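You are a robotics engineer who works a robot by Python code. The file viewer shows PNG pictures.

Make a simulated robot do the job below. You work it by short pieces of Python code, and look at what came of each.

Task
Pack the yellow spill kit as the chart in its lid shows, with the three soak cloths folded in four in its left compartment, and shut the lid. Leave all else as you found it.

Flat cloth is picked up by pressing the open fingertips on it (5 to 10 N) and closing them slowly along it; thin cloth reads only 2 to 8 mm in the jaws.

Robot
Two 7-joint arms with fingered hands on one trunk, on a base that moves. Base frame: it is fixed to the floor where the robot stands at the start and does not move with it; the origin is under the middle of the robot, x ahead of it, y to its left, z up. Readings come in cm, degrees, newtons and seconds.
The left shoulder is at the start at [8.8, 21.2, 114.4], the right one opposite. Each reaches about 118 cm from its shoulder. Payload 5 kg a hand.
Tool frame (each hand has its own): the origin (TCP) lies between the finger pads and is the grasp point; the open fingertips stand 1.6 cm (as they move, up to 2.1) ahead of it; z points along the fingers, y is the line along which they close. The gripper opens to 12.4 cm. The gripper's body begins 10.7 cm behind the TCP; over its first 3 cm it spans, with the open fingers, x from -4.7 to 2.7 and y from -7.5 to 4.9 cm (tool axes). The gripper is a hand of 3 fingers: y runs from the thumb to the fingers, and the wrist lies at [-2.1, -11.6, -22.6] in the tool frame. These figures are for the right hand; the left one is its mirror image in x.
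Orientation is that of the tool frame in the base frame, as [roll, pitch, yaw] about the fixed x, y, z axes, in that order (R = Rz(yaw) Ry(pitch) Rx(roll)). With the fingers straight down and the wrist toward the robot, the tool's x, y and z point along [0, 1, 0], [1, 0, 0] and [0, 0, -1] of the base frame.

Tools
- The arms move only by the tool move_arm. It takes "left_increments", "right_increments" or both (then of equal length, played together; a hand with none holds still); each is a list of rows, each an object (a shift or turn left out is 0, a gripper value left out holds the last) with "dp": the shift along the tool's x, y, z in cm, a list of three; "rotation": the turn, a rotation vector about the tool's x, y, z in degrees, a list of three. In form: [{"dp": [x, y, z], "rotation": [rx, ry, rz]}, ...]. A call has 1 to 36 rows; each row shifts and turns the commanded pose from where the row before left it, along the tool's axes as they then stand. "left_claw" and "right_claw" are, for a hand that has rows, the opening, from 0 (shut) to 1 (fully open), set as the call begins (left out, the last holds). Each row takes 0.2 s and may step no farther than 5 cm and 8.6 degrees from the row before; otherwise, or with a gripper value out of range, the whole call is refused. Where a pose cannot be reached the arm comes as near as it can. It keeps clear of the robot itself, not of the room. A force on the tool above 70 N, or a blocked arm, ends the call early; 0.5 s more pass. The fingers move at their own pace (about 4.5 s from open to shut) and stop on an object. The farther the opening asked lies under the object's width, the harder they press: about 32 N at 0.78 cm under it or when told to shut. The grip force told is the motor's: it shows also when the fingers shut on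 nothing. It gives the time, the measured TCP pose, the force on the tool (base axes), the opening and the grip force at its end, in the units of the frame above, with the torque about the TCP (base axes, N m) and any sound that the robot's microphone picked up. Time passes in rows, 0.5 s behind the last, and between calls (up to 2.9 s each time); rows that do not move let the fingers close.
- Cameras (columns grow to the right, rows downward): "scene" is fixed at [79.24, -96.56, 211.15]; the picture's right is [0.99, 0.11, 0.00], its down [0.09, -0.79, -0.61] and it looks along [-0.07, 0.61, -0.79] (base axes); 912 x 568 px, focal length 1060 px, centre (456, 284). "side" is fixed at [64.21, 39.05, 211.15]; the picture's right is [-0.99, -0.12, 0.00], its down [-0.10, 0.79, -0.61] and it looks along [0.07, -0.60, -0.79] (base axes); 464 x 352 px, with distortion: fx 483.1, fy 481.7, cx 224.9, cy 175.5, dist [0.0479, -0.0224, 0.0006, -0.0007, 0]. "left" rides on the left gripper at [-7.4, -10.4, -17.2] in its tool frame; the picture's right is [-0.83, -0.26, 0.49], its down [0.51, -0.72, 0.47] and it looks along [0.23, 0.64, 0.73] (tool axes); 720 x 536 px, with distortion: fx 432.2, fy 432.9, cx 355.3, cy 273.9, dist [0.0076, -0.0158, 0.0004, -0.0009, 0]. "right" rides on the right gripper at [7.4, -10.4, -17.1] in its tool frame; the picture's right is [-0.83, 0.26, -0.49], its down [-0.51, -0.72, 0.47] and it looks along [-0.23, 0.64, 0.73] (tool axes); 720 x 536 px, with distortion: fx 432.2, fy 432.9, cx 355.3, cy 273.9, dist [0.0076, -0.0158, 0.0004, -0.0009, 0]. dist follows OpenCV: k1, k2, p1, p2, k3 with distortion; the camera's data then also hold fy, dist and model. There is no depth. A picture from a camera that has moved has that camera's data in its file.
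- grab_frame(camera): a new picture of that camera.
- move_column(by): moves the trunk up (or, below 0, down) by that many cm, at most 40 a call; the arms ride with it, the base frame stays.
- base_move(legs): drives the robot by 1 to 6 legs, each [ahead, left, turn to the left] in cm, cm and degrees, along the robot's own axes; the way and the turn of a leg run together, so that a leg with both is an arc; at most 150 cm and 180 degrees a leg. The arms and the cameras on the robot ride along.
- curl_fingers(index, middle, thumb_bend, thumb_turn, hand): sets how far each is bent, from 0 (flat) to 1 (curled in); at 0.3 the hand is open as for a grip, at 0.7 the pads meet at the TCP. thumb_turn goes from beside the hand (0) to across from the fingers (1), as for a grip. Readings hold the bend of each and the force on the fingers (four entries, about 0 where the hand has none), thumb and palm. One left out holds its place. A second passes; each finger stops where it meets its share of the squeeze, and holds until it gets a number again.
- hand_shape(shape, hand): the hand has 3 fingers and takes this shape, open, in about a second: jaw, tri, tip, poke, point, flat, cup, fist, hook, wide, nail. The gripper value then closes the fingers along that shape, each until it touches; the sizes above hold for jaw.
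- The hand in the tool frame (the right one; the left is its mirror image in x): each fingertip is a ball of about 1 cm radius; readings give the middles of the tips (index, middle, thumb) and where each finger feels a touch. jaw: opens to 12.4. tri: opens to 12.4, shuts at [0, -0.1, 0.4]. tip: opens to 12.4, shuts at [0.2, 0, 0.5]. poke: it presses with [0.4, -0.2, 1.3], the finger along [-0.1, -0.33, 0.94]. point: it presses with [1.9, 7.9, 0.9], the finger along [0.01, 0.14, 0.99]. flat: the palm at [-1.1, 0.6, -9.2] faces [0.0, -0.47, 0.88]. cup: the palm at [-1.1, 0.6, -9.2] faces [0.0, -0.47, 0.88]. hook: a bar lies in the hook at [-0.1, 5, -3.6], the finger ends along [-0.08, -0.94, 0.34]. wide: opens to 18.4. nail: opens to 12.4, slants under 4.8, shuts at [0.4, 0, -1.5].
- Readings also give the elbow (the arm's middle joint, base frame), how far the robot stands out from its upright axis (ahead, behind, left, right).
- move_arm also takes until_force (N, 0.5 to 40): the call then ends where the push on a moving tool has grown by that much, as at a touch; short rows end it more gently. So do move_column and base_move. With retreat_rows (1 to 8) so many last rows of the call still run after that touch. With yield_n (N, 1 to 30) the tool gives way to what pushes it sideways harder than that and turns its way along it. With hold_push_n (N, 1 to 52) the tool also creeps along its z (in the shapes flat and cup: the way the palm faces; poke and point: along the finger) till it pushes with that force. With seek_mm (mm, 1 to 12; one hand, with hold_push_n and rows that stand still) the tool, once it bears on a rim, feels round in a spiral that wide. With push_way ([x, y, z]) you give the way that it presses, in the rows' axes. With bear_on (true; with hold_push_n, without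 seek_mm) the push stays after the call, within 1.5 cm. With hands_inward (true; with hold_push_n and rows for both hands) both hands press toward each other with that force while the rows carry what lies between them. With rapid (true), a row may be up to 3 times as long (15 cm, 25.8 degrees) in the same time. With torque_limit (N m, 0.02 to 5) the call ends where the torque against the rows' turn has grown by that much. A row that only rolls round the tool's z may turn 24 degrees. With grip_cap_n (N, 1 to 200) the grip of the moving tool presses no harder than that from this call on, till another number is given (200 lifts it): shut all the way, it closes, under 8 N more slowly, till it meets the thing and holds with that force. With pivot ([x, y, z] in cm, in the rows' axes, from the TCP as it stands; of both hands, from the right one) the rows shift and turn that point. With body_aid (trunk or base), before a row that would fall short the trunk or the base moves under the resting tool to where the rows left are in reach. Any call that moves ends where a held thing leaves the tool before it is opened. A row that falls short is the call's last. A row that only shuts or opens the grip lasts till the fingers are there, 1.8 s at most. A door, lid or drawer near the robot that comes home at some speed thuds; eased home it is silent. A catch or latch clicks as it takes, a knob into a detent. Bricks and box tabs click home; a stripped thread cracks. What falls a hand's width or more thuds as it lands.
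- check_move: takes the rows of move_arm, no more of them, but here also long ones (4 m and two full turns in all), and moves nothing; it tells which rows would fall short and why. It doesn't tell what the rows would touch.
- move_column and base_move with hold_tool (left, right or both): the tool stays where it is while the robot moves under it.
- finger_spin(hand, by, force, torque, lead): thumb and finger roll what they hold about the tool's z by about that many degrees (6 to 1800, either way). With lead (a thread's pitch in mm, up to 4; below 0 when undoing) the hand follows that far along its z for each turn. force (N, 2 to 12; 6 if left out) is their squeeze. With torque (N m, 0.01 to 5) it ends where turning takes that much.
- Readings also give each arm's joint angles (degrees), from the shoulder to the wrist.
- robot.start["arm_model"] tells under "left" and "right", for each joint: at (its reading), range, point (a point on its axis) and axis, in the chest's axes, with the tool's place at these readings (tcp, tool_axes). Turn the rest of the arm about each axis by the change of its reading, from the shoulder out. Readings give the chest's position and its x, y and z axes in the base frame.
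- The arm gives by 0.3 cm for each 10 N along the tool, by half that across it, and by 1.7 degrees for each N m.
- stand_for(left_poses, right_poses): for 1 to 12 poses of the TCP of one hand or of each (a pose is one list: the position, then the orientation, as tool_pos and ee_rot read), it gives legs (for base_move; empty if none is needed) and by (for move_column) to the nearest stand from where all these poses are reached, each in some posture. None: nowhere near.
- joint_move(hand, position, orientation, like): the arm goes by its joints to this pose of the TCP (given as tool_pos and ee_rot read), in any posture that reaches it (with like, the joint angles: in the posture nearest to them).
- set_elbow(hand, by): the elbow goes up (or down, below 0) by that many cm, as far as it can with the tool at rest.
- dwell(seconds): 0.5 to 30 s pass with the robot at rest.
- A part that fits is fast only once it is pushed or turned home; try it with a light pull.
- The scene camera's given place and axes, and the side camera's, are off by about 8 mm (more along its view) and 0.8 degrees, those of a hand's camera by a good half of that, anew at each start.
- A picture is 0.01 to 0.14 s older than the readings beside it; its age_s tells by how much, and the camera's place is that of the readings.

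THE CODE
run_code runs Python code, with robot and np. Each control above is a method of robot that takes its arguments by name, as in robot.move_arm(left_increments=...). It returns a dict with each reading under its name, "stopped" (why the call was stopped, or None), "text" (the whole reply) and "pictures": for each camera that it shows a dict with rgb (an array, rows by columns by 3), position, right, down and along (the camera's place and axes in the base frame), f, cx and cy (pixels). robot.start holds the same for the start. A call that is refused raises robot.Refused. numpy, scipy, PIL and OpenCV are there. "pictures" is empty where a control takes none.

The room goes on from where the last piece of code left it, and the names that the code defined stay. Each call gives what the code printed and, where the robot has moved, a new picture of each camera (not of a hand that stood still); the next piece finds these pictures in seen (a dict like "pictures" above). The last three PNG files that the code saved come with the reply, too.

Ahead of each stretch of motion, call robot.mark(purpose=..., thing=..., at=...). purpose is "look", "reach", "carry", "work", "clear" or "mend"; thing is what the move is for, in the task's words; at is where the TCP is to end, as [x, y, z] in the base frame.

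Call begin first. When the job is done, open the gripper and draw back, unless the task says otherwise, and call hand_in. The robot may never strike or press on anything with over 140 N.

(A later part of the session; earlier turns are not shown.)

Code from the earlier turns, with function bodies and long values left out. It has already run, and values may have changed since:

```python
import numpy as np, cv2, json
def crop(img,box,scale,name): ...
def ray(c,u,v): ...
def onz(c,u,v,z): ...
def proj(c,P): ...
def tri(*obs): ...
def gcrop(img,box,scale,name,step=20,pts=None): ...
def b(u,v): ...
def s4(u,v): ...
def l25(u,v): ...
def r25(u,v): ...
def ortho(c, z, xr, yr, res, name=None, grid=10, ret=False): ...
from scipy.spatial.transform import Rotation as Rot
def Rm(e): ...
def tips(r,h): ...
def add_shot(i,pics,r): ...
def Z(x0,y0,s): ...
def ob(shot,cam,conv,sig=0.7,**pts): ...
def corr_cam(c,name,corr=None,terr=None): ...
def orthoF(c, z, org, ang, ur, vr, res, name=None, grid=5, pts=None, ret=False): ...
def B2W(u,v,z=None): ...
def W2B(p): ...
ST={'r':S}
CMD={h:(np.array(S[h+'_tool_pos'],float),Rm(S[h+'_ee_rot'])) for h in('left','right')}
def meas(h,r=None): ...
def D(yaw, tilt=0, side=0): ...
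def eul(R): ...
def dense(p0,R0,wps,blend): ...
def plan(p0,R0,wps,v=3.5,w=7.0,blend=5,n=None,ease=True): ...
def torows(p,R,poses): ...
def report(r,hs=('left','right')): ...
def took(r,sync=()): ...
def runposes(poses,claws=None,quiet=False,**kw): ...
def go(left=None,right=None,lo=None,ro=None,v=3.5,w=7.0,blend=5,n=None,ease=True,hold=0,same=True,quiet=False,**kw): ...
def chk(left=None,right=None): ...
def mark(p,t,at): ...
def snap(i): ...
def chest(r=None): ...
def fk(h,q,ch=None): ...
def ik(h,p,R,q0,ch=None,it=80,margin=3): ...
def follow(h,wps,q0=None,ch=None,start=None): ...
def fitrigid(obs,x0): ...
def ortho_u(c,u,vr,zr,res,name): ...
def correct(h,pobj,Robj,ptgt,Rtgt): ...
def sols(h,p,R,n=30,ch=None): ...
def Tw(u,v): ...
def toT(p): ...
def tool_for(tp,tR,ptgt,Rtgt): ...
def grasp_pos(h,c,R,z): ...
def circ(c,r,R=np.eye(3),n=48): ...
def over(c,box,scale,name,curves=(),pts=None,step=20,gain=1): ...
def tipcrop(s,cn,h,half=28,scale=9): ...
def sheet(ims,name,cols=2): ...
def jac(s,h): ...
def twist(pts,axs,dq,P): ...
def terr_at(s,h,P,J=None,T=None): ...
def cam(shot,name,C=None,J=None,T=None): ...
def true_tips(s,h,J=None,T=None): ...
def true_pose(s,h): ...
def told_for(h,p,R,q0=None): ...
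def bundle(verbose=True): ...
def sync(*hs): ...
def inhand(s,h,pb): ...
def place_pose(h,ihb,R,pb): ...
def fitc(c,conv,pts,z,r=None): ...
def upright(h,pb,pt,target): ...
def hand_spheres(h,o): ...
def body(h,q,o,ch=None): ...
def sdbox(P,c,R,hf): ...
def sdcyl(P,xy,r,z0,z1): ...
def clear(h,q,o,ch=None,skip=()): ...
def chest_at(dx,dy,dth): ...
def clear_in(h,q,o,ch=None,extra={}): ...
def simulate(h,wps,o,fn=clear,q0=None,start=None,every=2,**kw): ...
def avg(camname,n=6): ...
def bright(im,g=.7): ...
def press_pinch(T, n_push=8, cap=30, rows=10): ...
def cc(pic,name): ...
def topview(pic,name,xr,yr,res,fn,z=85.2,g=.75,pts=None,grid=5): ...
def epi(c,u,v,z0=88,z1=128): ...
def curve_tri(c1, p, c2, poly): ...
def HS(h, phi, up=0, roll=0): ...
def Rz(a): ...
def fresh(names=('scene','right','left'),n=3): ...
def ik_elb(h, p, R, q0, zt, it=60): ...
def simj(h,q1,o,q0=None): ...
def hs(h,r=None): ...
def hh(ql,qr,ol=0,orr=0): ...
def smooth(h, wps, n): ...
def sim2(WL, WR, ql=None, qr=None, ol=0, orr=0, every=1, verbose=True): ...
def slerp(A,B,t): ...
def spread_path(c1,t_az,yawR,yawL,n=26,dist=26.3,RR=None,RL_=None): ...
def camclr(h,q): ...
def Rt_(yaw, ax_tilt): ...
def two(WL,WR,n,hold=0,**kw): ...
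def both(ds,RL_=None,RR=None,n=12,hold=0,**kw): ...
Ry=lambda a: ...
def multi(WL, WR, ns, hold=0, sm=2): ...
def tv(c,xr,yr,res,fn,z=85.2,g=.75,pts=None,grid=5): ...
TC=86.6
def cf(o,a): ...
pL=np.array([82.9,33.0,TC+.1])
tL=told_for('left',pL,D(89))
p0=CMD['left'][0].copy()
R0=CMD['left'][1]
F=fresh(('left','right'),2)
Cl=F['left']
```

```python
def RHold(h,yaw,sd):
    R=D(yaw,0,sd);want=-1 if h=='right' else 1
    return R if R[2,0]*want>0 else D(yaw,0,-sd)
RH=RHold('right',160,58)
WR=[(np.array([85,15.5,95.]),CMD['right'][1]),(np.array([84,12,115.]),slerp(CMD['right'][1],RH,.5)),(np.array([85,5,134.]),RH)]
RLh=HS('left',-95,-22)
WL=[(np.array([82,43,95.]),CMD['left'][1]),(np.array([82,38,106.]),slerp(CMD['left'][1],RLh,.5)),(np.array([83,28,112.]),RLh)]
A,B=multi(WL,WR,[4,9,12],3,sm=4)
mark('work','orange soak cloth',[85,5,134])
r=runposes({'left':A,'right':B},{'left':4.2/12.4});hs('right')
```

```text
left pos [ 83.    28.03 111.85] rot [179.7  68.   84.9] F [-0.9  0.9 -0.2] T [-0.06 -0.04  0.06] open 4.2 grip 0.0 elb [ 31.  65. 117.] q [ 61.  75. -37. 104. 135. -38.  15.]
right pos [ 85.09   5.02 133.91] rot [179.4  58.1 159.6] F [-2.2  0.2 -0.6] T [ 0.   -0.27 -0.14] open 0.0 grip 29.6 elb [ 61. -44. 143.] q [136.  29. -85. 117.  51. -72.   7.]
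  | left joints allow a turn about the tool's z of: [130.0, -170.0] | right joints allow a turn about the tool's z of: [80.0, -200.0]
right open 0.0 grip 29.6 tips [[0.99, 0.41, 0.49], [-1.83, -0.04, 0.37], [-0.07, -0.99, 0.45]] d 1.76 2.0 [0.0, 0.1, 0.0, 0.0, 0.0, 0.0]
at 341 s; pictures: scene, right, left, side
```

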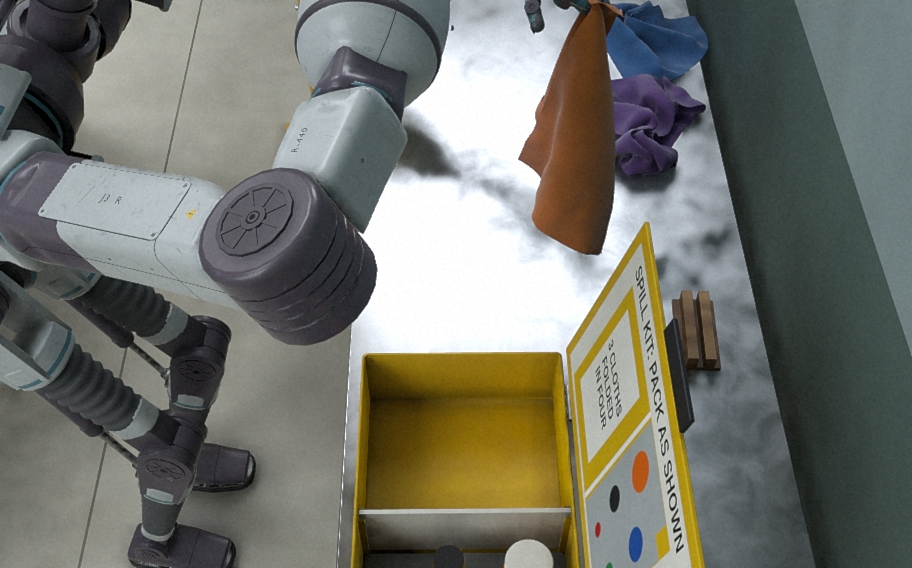

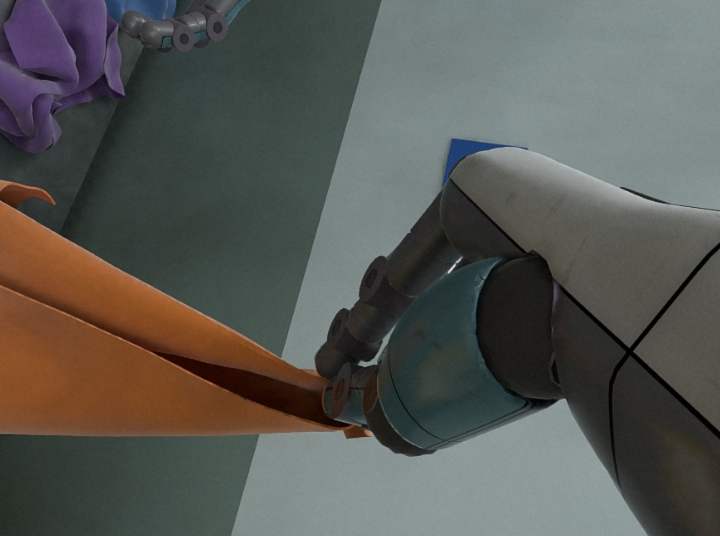

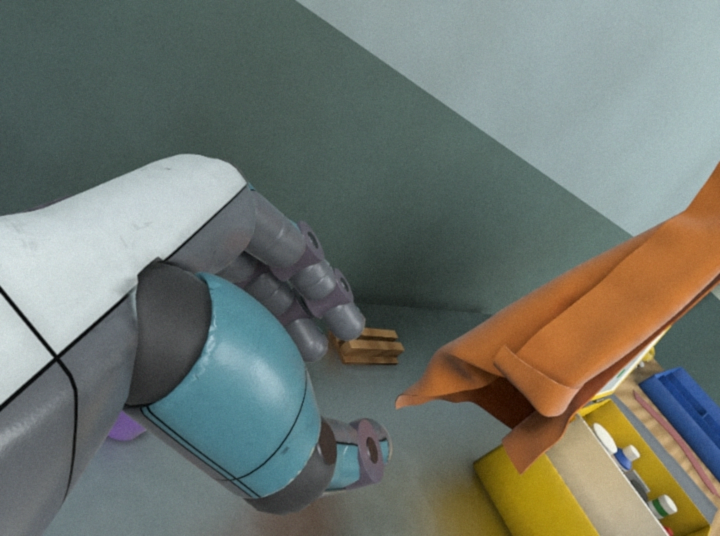

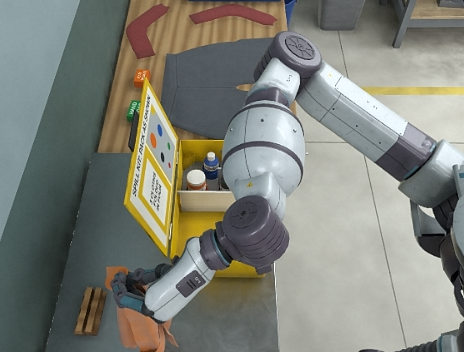

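```python
F=fresh(('scene','left','right','side'),1)
gcrop(bright(F['scene']['rgb'],.65),(490,0,660,265),4.3,'a.png',step=10)
gcrop(bright(F['left']['rgb'],.7),(380,160,720,490),3.5,'b.png',step=20)
gcrop(bright(F['right']['rgb'],.7),(0,150,400,480),3,'c.png',step=20)
```

```text
at 343 s; pictures: a.png, b.png, c.png
```

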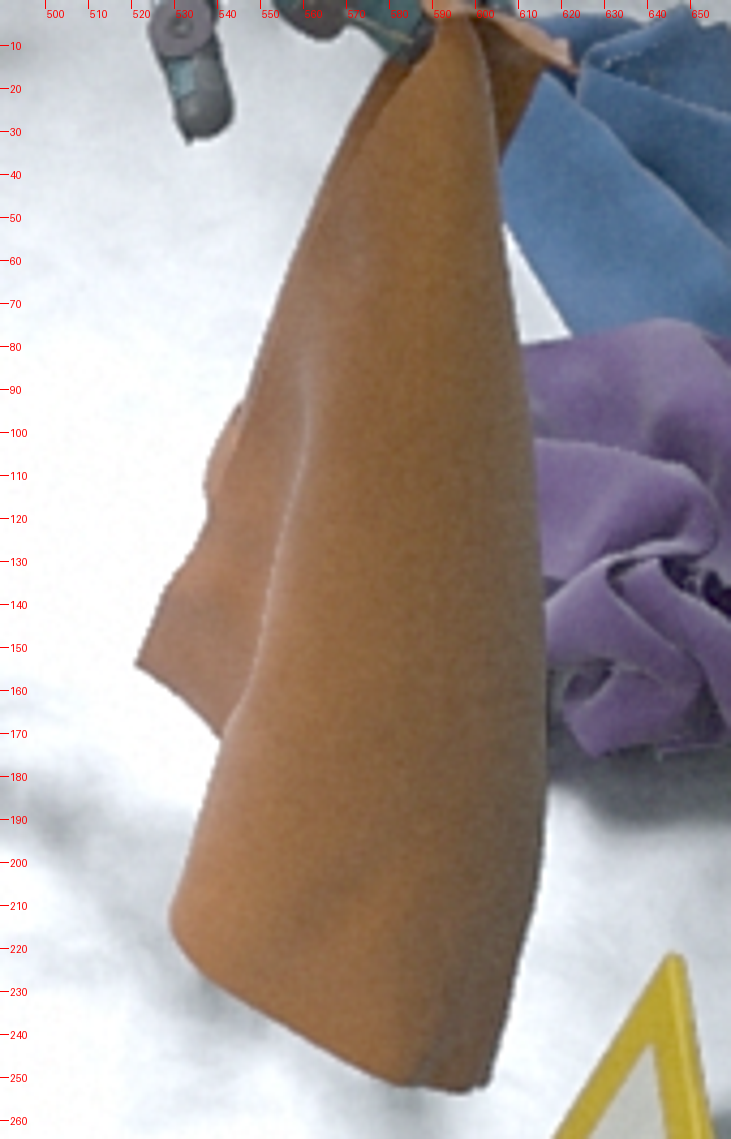

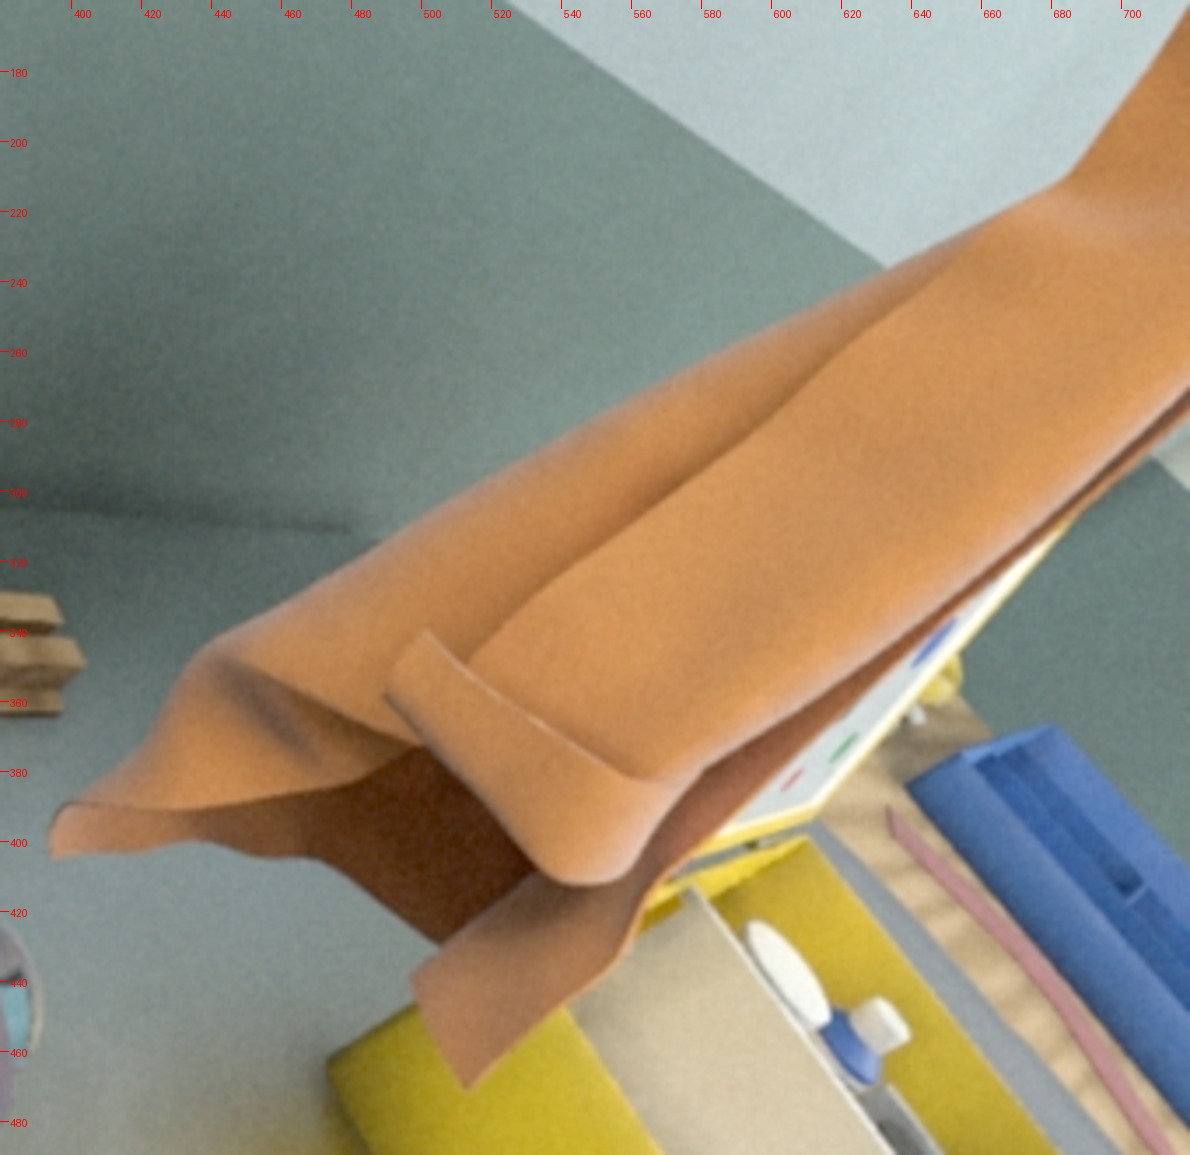

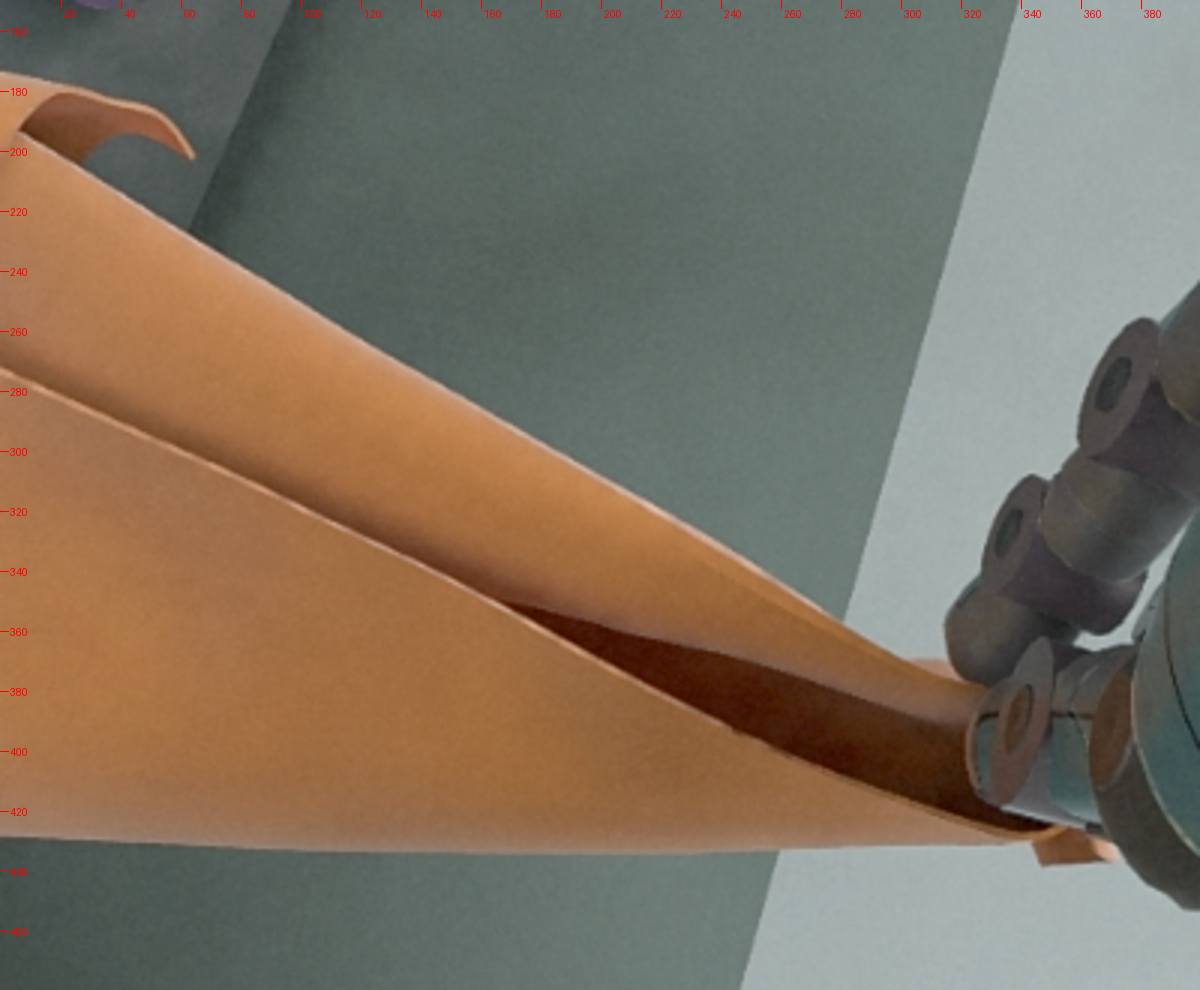

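```python
Cs,Cl,Cr,Cd=F['scene'],F['left'],F['right'],F['side']
print('A',tri((Cs,521,154),(Cl,513,470)))
print('side edge',[curve_tri(Cl,p,Cs,[(521,154),(528,136),(538,120),(547,92),(562,47)]) for p in [(535,452),(556,433),(570,409),(620,359)]])
print('bottom edge',[curve_tri(Cl,p,Cs,[(521,154),(532,162),(541,171),(550,180)]) for p in [(505,455),(497,438)]])
print('hem bulge',tri((Cs,537,112),(Cl,550,412)),'O5',tri((Cl,501,339),(Cr,64,202)))
print('lowest',[(onz(Cl,394,403,z).round(1),proj(Cs,onz(Cl,394,403,z)).round(0)) for z in(91,94,97)])
```

```text
A (array([ 78.86,   6.97, 105.92]), [0.01, 0.01])
side edge [(array([ 79.24,   6.39, 108.11]), 0.01), (array([ 79.66,   6.08, 110.33]), 0.02), (array([ 80.56,   6.39, 112.46]), 0.01), (array([ 81.58,   6.55, 117.67]), 0.02)]
bottom edge [(array([ 80.17,   6.25, 105.54]), 0.02), (array([ 81.88,   4.91, 104.91]), 0.01)]
hem bulge (array([ 80.6 ,   9.  , 112.04]), [0.01, 0.01]) O5 (array([ 86.04,  11.73, 113.06]), [0.03, 0.03])
lowest [(array([93.1, -1. , 91. ]), array([[611., 274.]])), (array([91.4,  2.7, 94. ]), array([[602., 240.]])), (array([89.7,  6.5, 97. ]), array([[593., 206.]]))]
at 343 s; pictures: none, as the robot has not moved
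```

```python
gA=np.array([81.7,5.6,108.3])
for phi,up in[(-68,-15),(-72,-22),(-62,-25)]:
    RG=HS('left',phi,up);f=np.array([np.cos(np.radians(-52)),np.sin(np.radians(-52)),0])
    LH=RHold('left',-45,68)
    W=[(gA-f*9+[0,0,.5],RG),(gA,RG),(np.array([82,22,125.]),D(60)),(np.array([82,14,135.]),LH)]
    print(phi,up);q=follow('left',W[:2]);print(hh(q,ST['r']['right_joint angles'],4.2,0));q=follow('left',W[2:],q0=q,start=W[1]);print(camclr('left',q))
```

```text
-68 -15
[ 76.  13. 109.] err 0.0 0.0 q [ 36.  65. -24. 137.  19. -32. 127.] elb [ 28.  62. 106.] wr [ 57.  29. 113.]
[ 82.   6. 108.] err 0.0 0.0 q [ 49.  51. -35. 131.  19. -40. 120.] elb [36. 55. 99.] wr [ 63.  22. 112.]
17.4
[ 82.  22. 125.] err 0.0 0.0 q [109.  59. -56. 112.  85. -84.  21.] elb [ 47.  59. 126.] wr [ 73.  30. 148.]
[ 82.  14. 135.] err 0.0 0.0 q [  90.   54.  -32.  106.  128.  -69. -109.] elb [ 48.  57. 117.] wr [ 76.  36. 145.]
2.7
-72 -22
[ 76.  13. 109.] err 0.0 0.0 q [ 52.  73. -39. 136.  26. -31. 124.] elb [ 30.  64. 113.] wr [ 58.  30. 115.]
[ 82.   6. 108.] err 0.0 0.0 q [ 61.  58. -45. 130.  27. -40. 118.] elb [ 39.  58. 106.] wr [ 64.  23. 115.]
16.0
[ 82.  22. 125.] err 0.0 0.0 q [111.  60. -59. 112.  86. -83.  21.] elb [ 47.  59. 127.] wr [ 73.  30. 148.]
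[ 82.  14. 135.] err 0.0 0.0 q [  92.   56.  -35.  106.  129.  -68. -111.] elb [ 48.  58. 118.] wr [ 76.  36. 145.]
2.9
-62 -25
[ 76.  13. 109.] err 0.0 0.0 q [ 54.  70. -40. 141.  17. -47. 133.] elb [ 32.  63. 112.] wr [ 56.  26. 116.]
[ 82.   6. 108.] err 0.0 0.0 q [ 62.  54. -46. 134.  17. -56. 126.] elb [ 41.  56. 104.] wr [ 61.  19. 116.]
13.4
[ 82.  22. 125.] err 0.0 0.0 q [109.  60. -56. 112.  85. -84.  21.] elb [ 47.  59. 126.] wr [ 73.  30. 148.]
[ 82.  14. 135.] err 0.0 0.0 q [  91.   55.  -32.  106.  128.  -69. -110.] elb [ 48.  57. 118.] wr [ 76.  36. 145.]
2.7
at 343 s; pictures: none, as the robot has not moved
```

```python
RG=HS('left',-70,-18);f=np.array([np.cos(np.radians(-50)),np.sin(np.radians(-50)),0])
gA=np.array([81.6,5.4,108.4]);gt,Rt=told_for('left',gA,RG)
W=[(gt-f*9+[0,0,.3],Rt),(gt,Rt)]
mark('reach','orange soak cloth corner',gA.tolist())
r=go(left=W,v=2.2,w=4,lo=4.7,quiet=True)
r=go(left=[],n=10,lo=0,grip_cap_n=30);hs('left');hs('right')
```

```text
left pos [ 81.71   5.57 108.11] rot [-179.4   71.8  110.4] F [-0.9  1.  -0.1] T [-0.04 -0.04 -0.04] open 0.0 grip 30.3 elb [ 38.  57. 104.] q [ 57.  56. -42. 131.  21. -39. 123.]
  | left joints allow a turn about the tool's z of: [360.0, -100.0]
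left open 0.0 grip 30.3 tips [[-0.94, 0.22, 0.52], [1.59, 0.25, 0.27], [0.19, -1.26, 0.47]] d 1.86 2.07 [0.0, 0.0, 0.0, 0.0, 0.0, 0.0]
right open 0.0 grip 29.6 tips [[0.99, 0.41, 0.49], [-1.83, -0.04, 0.37], [-0.07, -0.99, 0.45]] d 1.76 2.0 [0.0, 0.0, 0.1, 0.0, 0.0, 0.0]
at 351 s; pictures: scene, left, side
```

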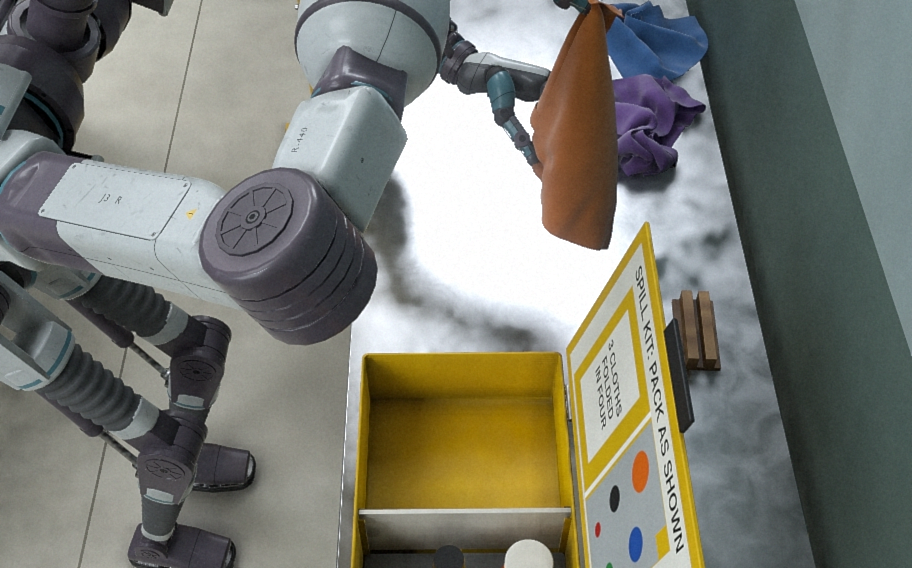

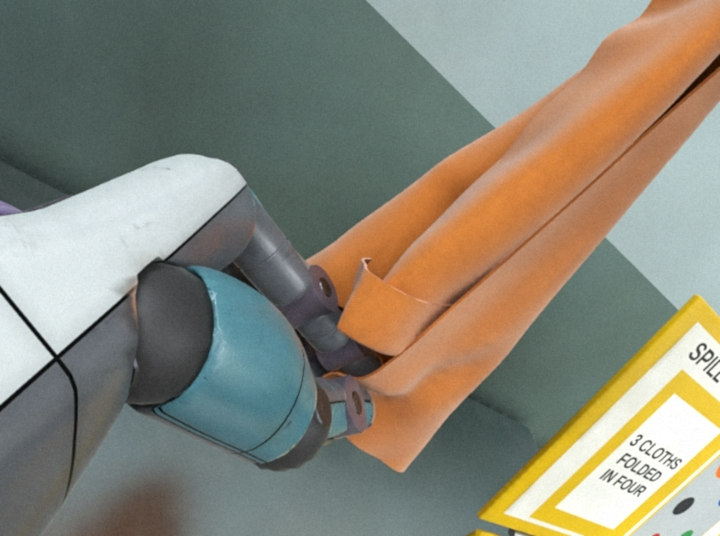

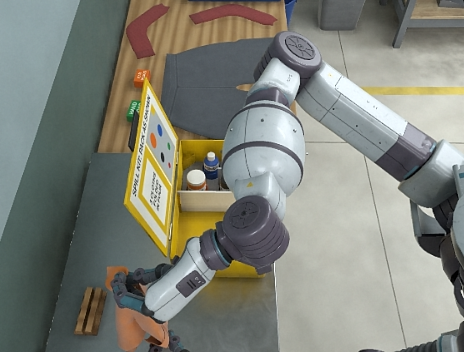

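```python
F=fresh(('scene','left','side'),2)
gcrop(bright(F['scene']['rgb'],.6),(480,90,600,220),8,'a.png',step=10)
gcrop(bright(F['left']['rgb'],.7),(270,240,540,490),4.5,'b.png',step=20)
Cl,Cs=F['left'],F['scene']
T=tips(ST['r'],'left')-(gt-gA);print(T,proj(Cl,T).round(0),proj(Cs,T).round(0))
o,d=ray(Cl,403,471);print([((o+d*t).round(1),proj(Cs,o+d*t).round(0)) for t in(17,19,21,23,25)])
```

```text
[[ 82.07   4.75 108.95]
 [ 81.74   5.73 106.63]
 [ 80.54   4.62 107.9 ]] [[363. 367.]
 [317. 389.]
 [351. 405.]] [[545. 152.]
 [542. 158.]
 [533. 157.]]
[(array([ 76.1,   4.5, 110.6]), array([[501., 141.]])), (array([ 77.1,   3.2, 109.5]), array([[507., 155.]])), (array([ 78.1,   2. , 108.3]), array([[514., 168.]])), (array([ 79.1,   0.7, 107.1]), array([[521., 182.]])), (array([ 80.1,  -0.6, 105.9]), array([[527., 195.]]))]
at 354 s; pictures: a.png, b.png
```

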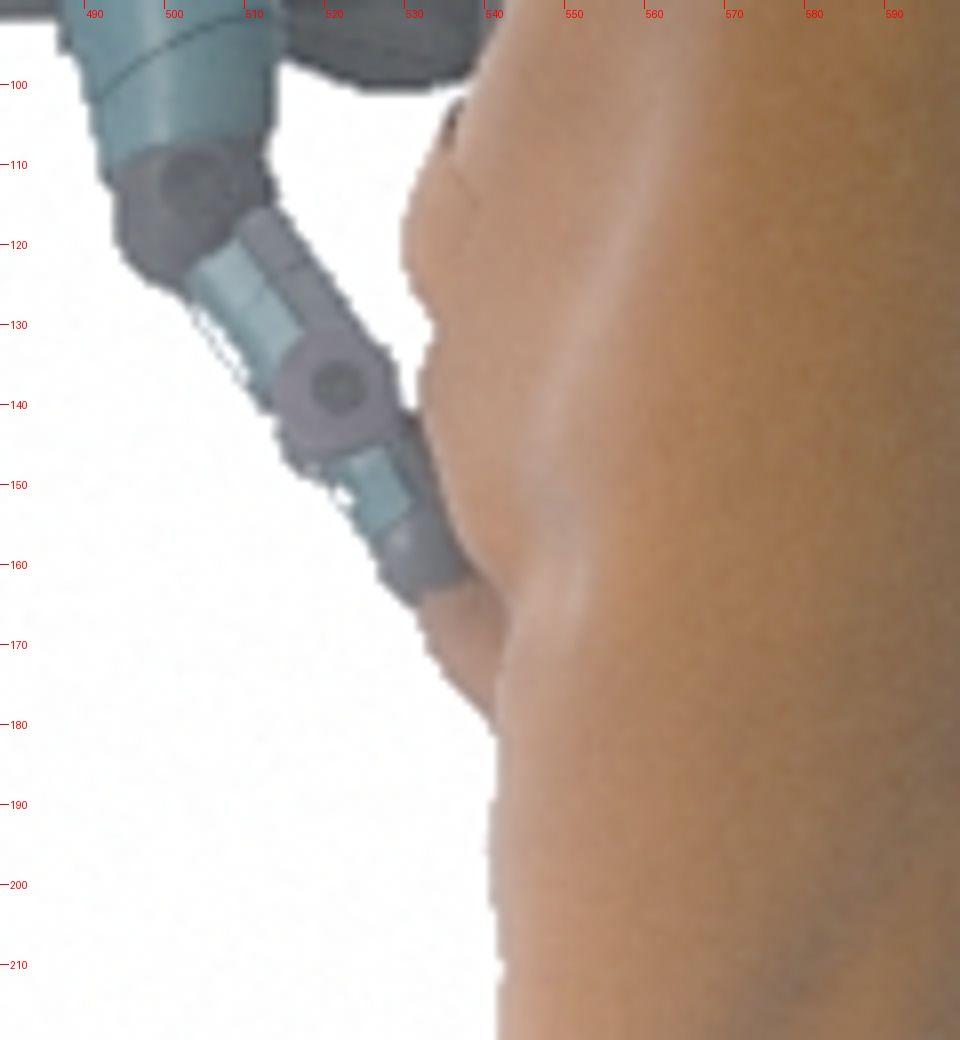

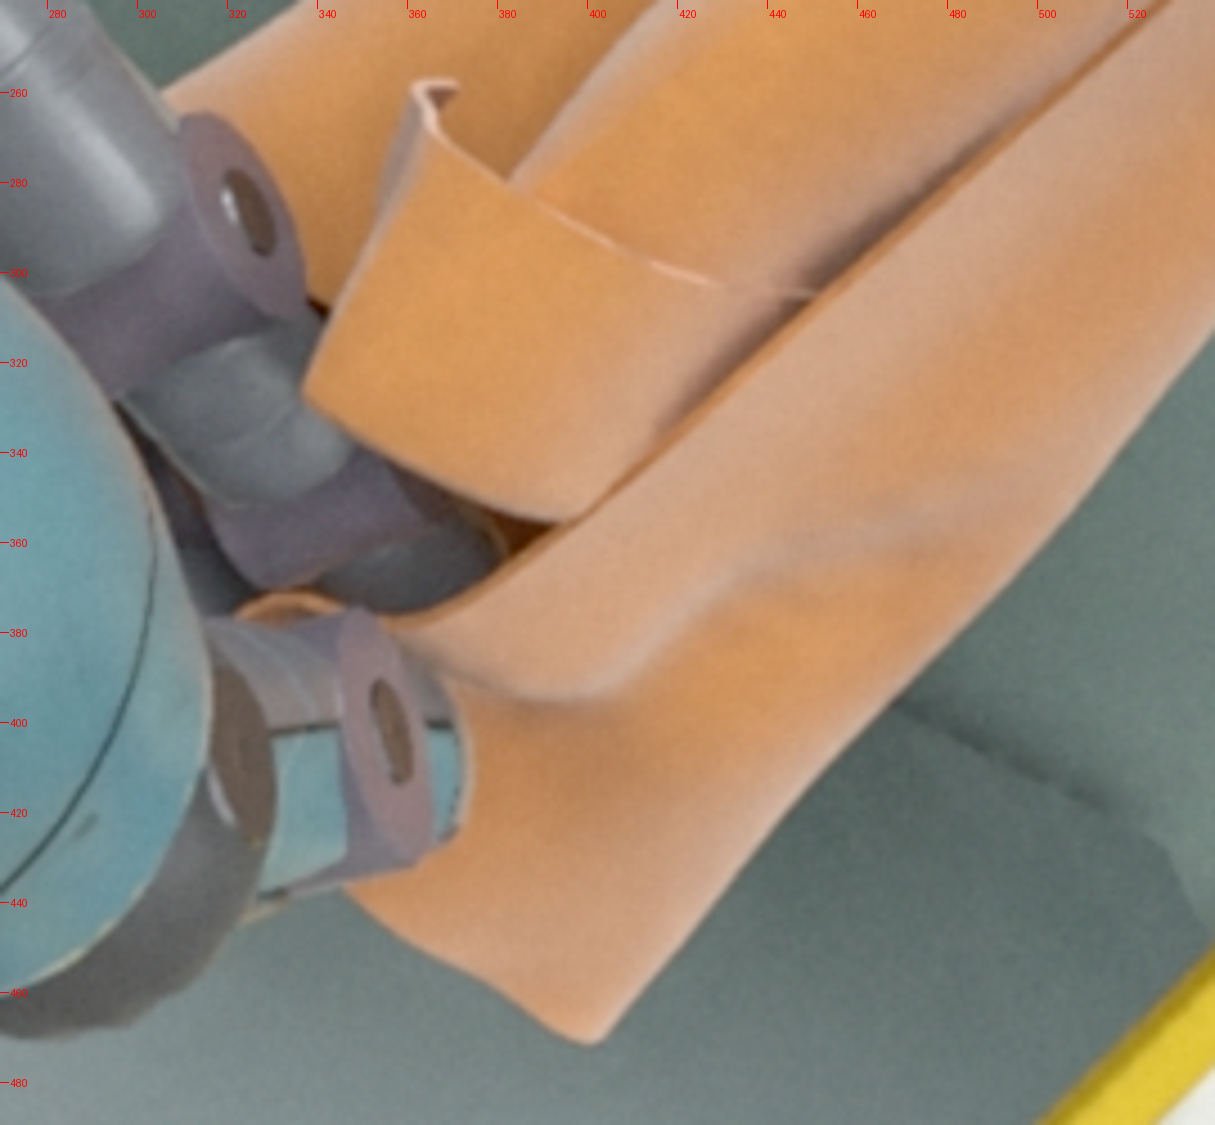

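```python
L1=RHold('left',65,32);LH=RHold('left',-40,66);RG=HS('right',82,-20)
c0=(CMD['left'][0]+CMD['right'][0])/2
WL=[(np.array([81,16,114.]),slerp(CMD['left'][1],L1,.35)),(np.array([81,19,124.]),slerp(CMD['left'][1],L1,.7)),(np.array([81,16,134.]),L1)]
WR=[(np.array([83,-2,131.5]),slerp(CMD['right'][1],D(120),.35)),(np.array([80,-5.5,127.]),slerp(CMD['right'][1],D(120),.7)),(np.array([77,-5.5,123.]),D(120))]
A1,B1=multi(WL,WR,[7,7,7],0)
print(max(np.linalg.norm(a[0]-b[0]) for a,b in zip(A1,B1)),max(np.degrees(Rot.from_matrix(a[1].T@b[1]).magnitude()) for a,b in zip(A1[:-1],A1[1:])))
ql,qr=sim2(A1,B1,every=7)
sv=dict(CMD);CMD['left'],CMD['right']=A1[-1],B1[-1]
WL2=[(np.array([81.5,15,135.5]),RHold('left',25,60)),(np.array([82,14,136.]),LH)]
WR2=[(np.array([76,-8,120.]),slerp(D(120),RG,.4)),(np.array([78,-6,113.]),RG)]
A2,B2=multi(WL2,WR2,[8,10],0);CMD.update(sv)
ql,qr=sim2(A2,B2,ql,qr,orr=4.5,every=7);follow('right',[(np.array([81,12,111.]),RG)],q0=qr,start=B2[-1])
```

```text
25.65363815831793 5.531519967244434
0 L [ 82.   6. 108.] [ 58.  57. -43. 131.  22. -40. 122.] [ 38.  58. 105.] R [ 85.   5. 134.] [136.  30. -85. 117.  52. -73.   7.] [ 61. -44. 143.] hh 16.9
7 L [ 81.  16. 114.] [ 86.  70. -54. 129.  58. -52.  78.] [ 38.  63. 119.] R [ 83.  -2. 131.] [134.  36. -81. 118.  64. -77.  19.] [ 59. -49. 140.] hh 16.8
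14 L [ 81.  19. 124.] [108.  60. -57. 124.  67. -85.  47.] [ 47.  59. 125.] R [ 80.  -5. 127.] [129.  42. -78. 119.  73. -79.  33.] [ 57. -52. 137.] hh 13.9
21 L [ 81.  16. 134.] [ 125.   45.  -65.  118.   63. -106.   26.] [ 56.  51. 134.] R [ 77.  -6. 123.] [125.  44. -77. 120.  79. -79.  47.] [ 56. -54. 134.] hh 7.4
22 L [ 81.  16. 134.] [ 125.   44.  -65.  117.   63. -106.   26.] [ 56.  50. 135.] R [ 77.  -6. 123.] [125.  44. -77. 120.  80. -79.  48.] [ 56. -54. 134.] hh 7.3
{'hh': (7.3, 22), 'ikL': (-0.0, 0), 'ikR': (-0.0, 0)}
0 L [ 81.  16. 134.] [ 125.   45.  -65.  118.   63. -105.   25.] [ 56.  50. 135.] R [ 77.  -6. 123.] [125.  45. -76. 120.  80. -78.  48.] [ 56. -55. 134.] hh 7.6
7 L [ 81.  15. 135.] [122.  55. -64. 129.  57. -81.  -6.] [ 50.  56. 132.] R [ 76.  -8. 120.] [114.  57. -72. 127.  77. -61.  64.] [ 49. -62. 128.] hh 17.9
14 L [ 82.  14. 136.] [112.  67. -58. 121. 101. -46. -68.] [ 42.  62. 128.] R [ 77.  -7. 116.] [ 97.  64. -70. 131.  58. -39.  95.] [ 44. -65. 120.] hh 24.3
19 L [ 82.  14. 136.] [ 104.   62.  -50.  108.  133.  -59. -109.] [ 45.  60. 124.] R [ 78.  -6. 113.] [ 80.  63. -62. 132.  34. -32. 122.] [ 42. -64. 114.] hh 26.6
{'hh': (7.6, 0), 'ikL': (-0.0, 0), 'ikR': (-0.0, 0)}
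[ 81.  12. 111.] err 0.0 0.0 q [ 80.  36. -65. 124.  20. -48. 125.] elb [ 54. -49. 105.] wr [ 66.  -8. 117.]
at 354 s; pictures: none, as the robot has not moved
```

```python
mark('work','orange soak cloth',[81,16,134])
r=runposes({'left':A1,'right':B1},quiet=True);hs('left')
if not r['stopped'] and r['left_finger_force']>20:
    mark('reach','orange soak cloth corner',[81,12,111])
    r=runposes({'left':[A1[-1]]*2+A2+[A2[-1]]*3,'right':[B1[-1]]*2+B2},{'right':4.6/12.4});hs('left')
```

```text
left open 0.0 grip 30.5 tips [[-0.94, 0.22, 0.52], [1.65, 0.22, 0.38], [0.28, -1.1, 0.28]] d 1.81 1.91 [0.0, 0.0, 0.0, 0.1, 0.1, 0.1]
left pos [ 82.    14.02 135.85] rot [179.8 -65.8 -39.9] F [-0.6  0.4 -0.7] T [-0.1  -0.04  0.08] open 0.0 grip 29.7 elb [ 45.  60. 125.] q [ 106.   63.  -53.  108.  134.  -59. -110.]
right pos [ 78.06  -5.95 113.02] rot [180.  -69.8  81.9] F [-2.8 -1.   0.1] T [ 0.02 -0.07 -0.3 ] open 4.34 grip 0.0 elb [ 42. -64. 114.] q [ 80.  62. -62. 132.  34. -32. 121.]
  | left joints allow a turn about the tool's z of: [110.0, -100.0] | right joints allow a turn about the tool's z of: [150.0, -360.0]
left open 0.0 grip 29.7 tips [[-0.86, -0.07, 0.4], [1.65, 0.22, 0.38], [0.41, -1.17, 0.22]] d 1.69 1.87 [0.0, 0.1, 0.1, 0.0, 0.0, 0.1]
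at 366 s; pictures: scene, right, left, side
```

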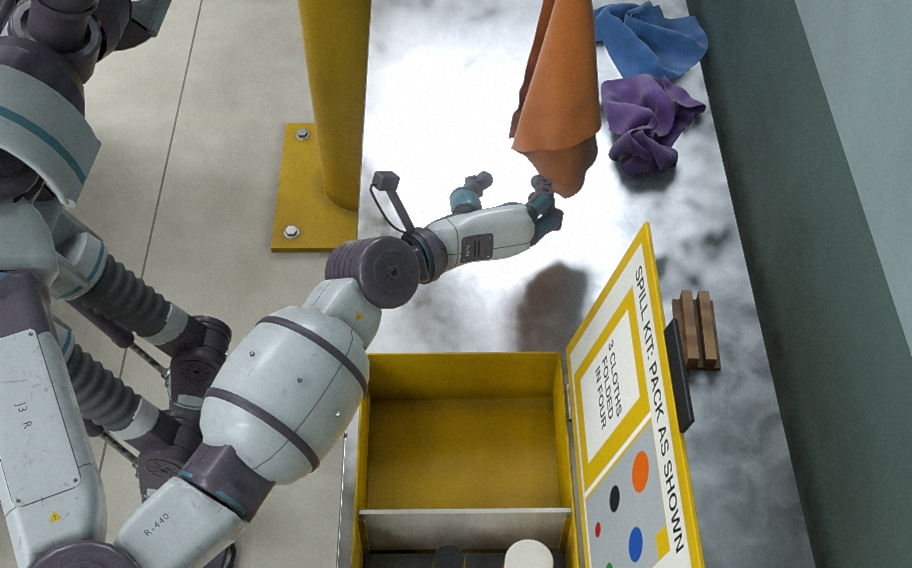

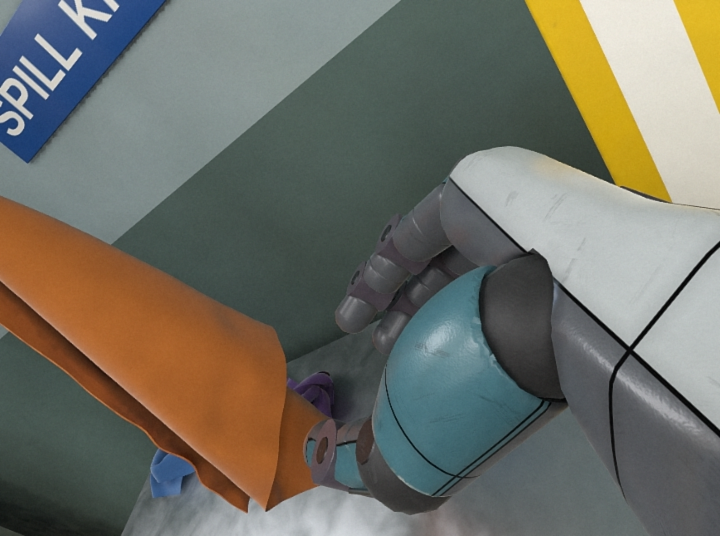

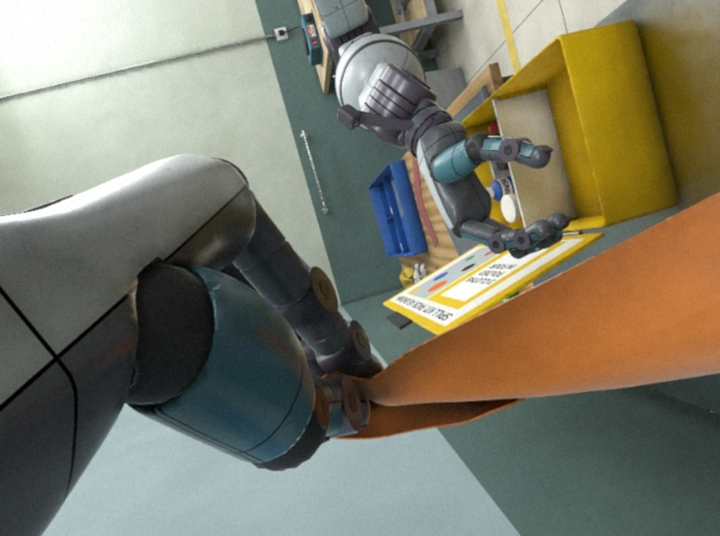

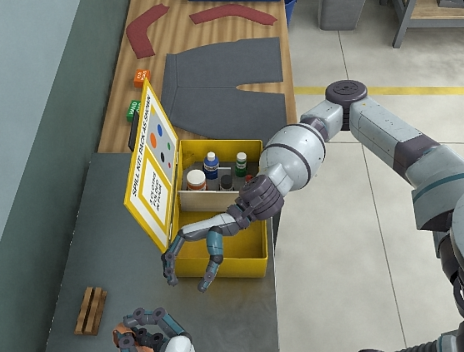

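```python
F=fresh(('scene','right','left'),1)
gcrop(bright(F['scene']['rgb'],.6),(490,0,630,210),5.5,'a.png',step=10)
gcrop(bright(F['right']['rgb'],.65),(0,190,360,536),3.4,'b.png',step=20)
gcrop(bright(F['left']['rgb'],.65),(290,190,720,470),3,'c.png',step=20)
Cs,Cr,Cl=F['scene'],F['right'],F['left']
print(tri((Cs,513,148),(Cr,267,511)),tri((Cs,509,138),(Cr,248,513)))
```

```text
(array([ 77.62,  12.8 , 101.17]), [0.02, 0.02]) (array([ 76.96,  13.22, 102.67]), [0.01, 0.01])
at 369 s; pictures: a.png, b.png, c.png
```

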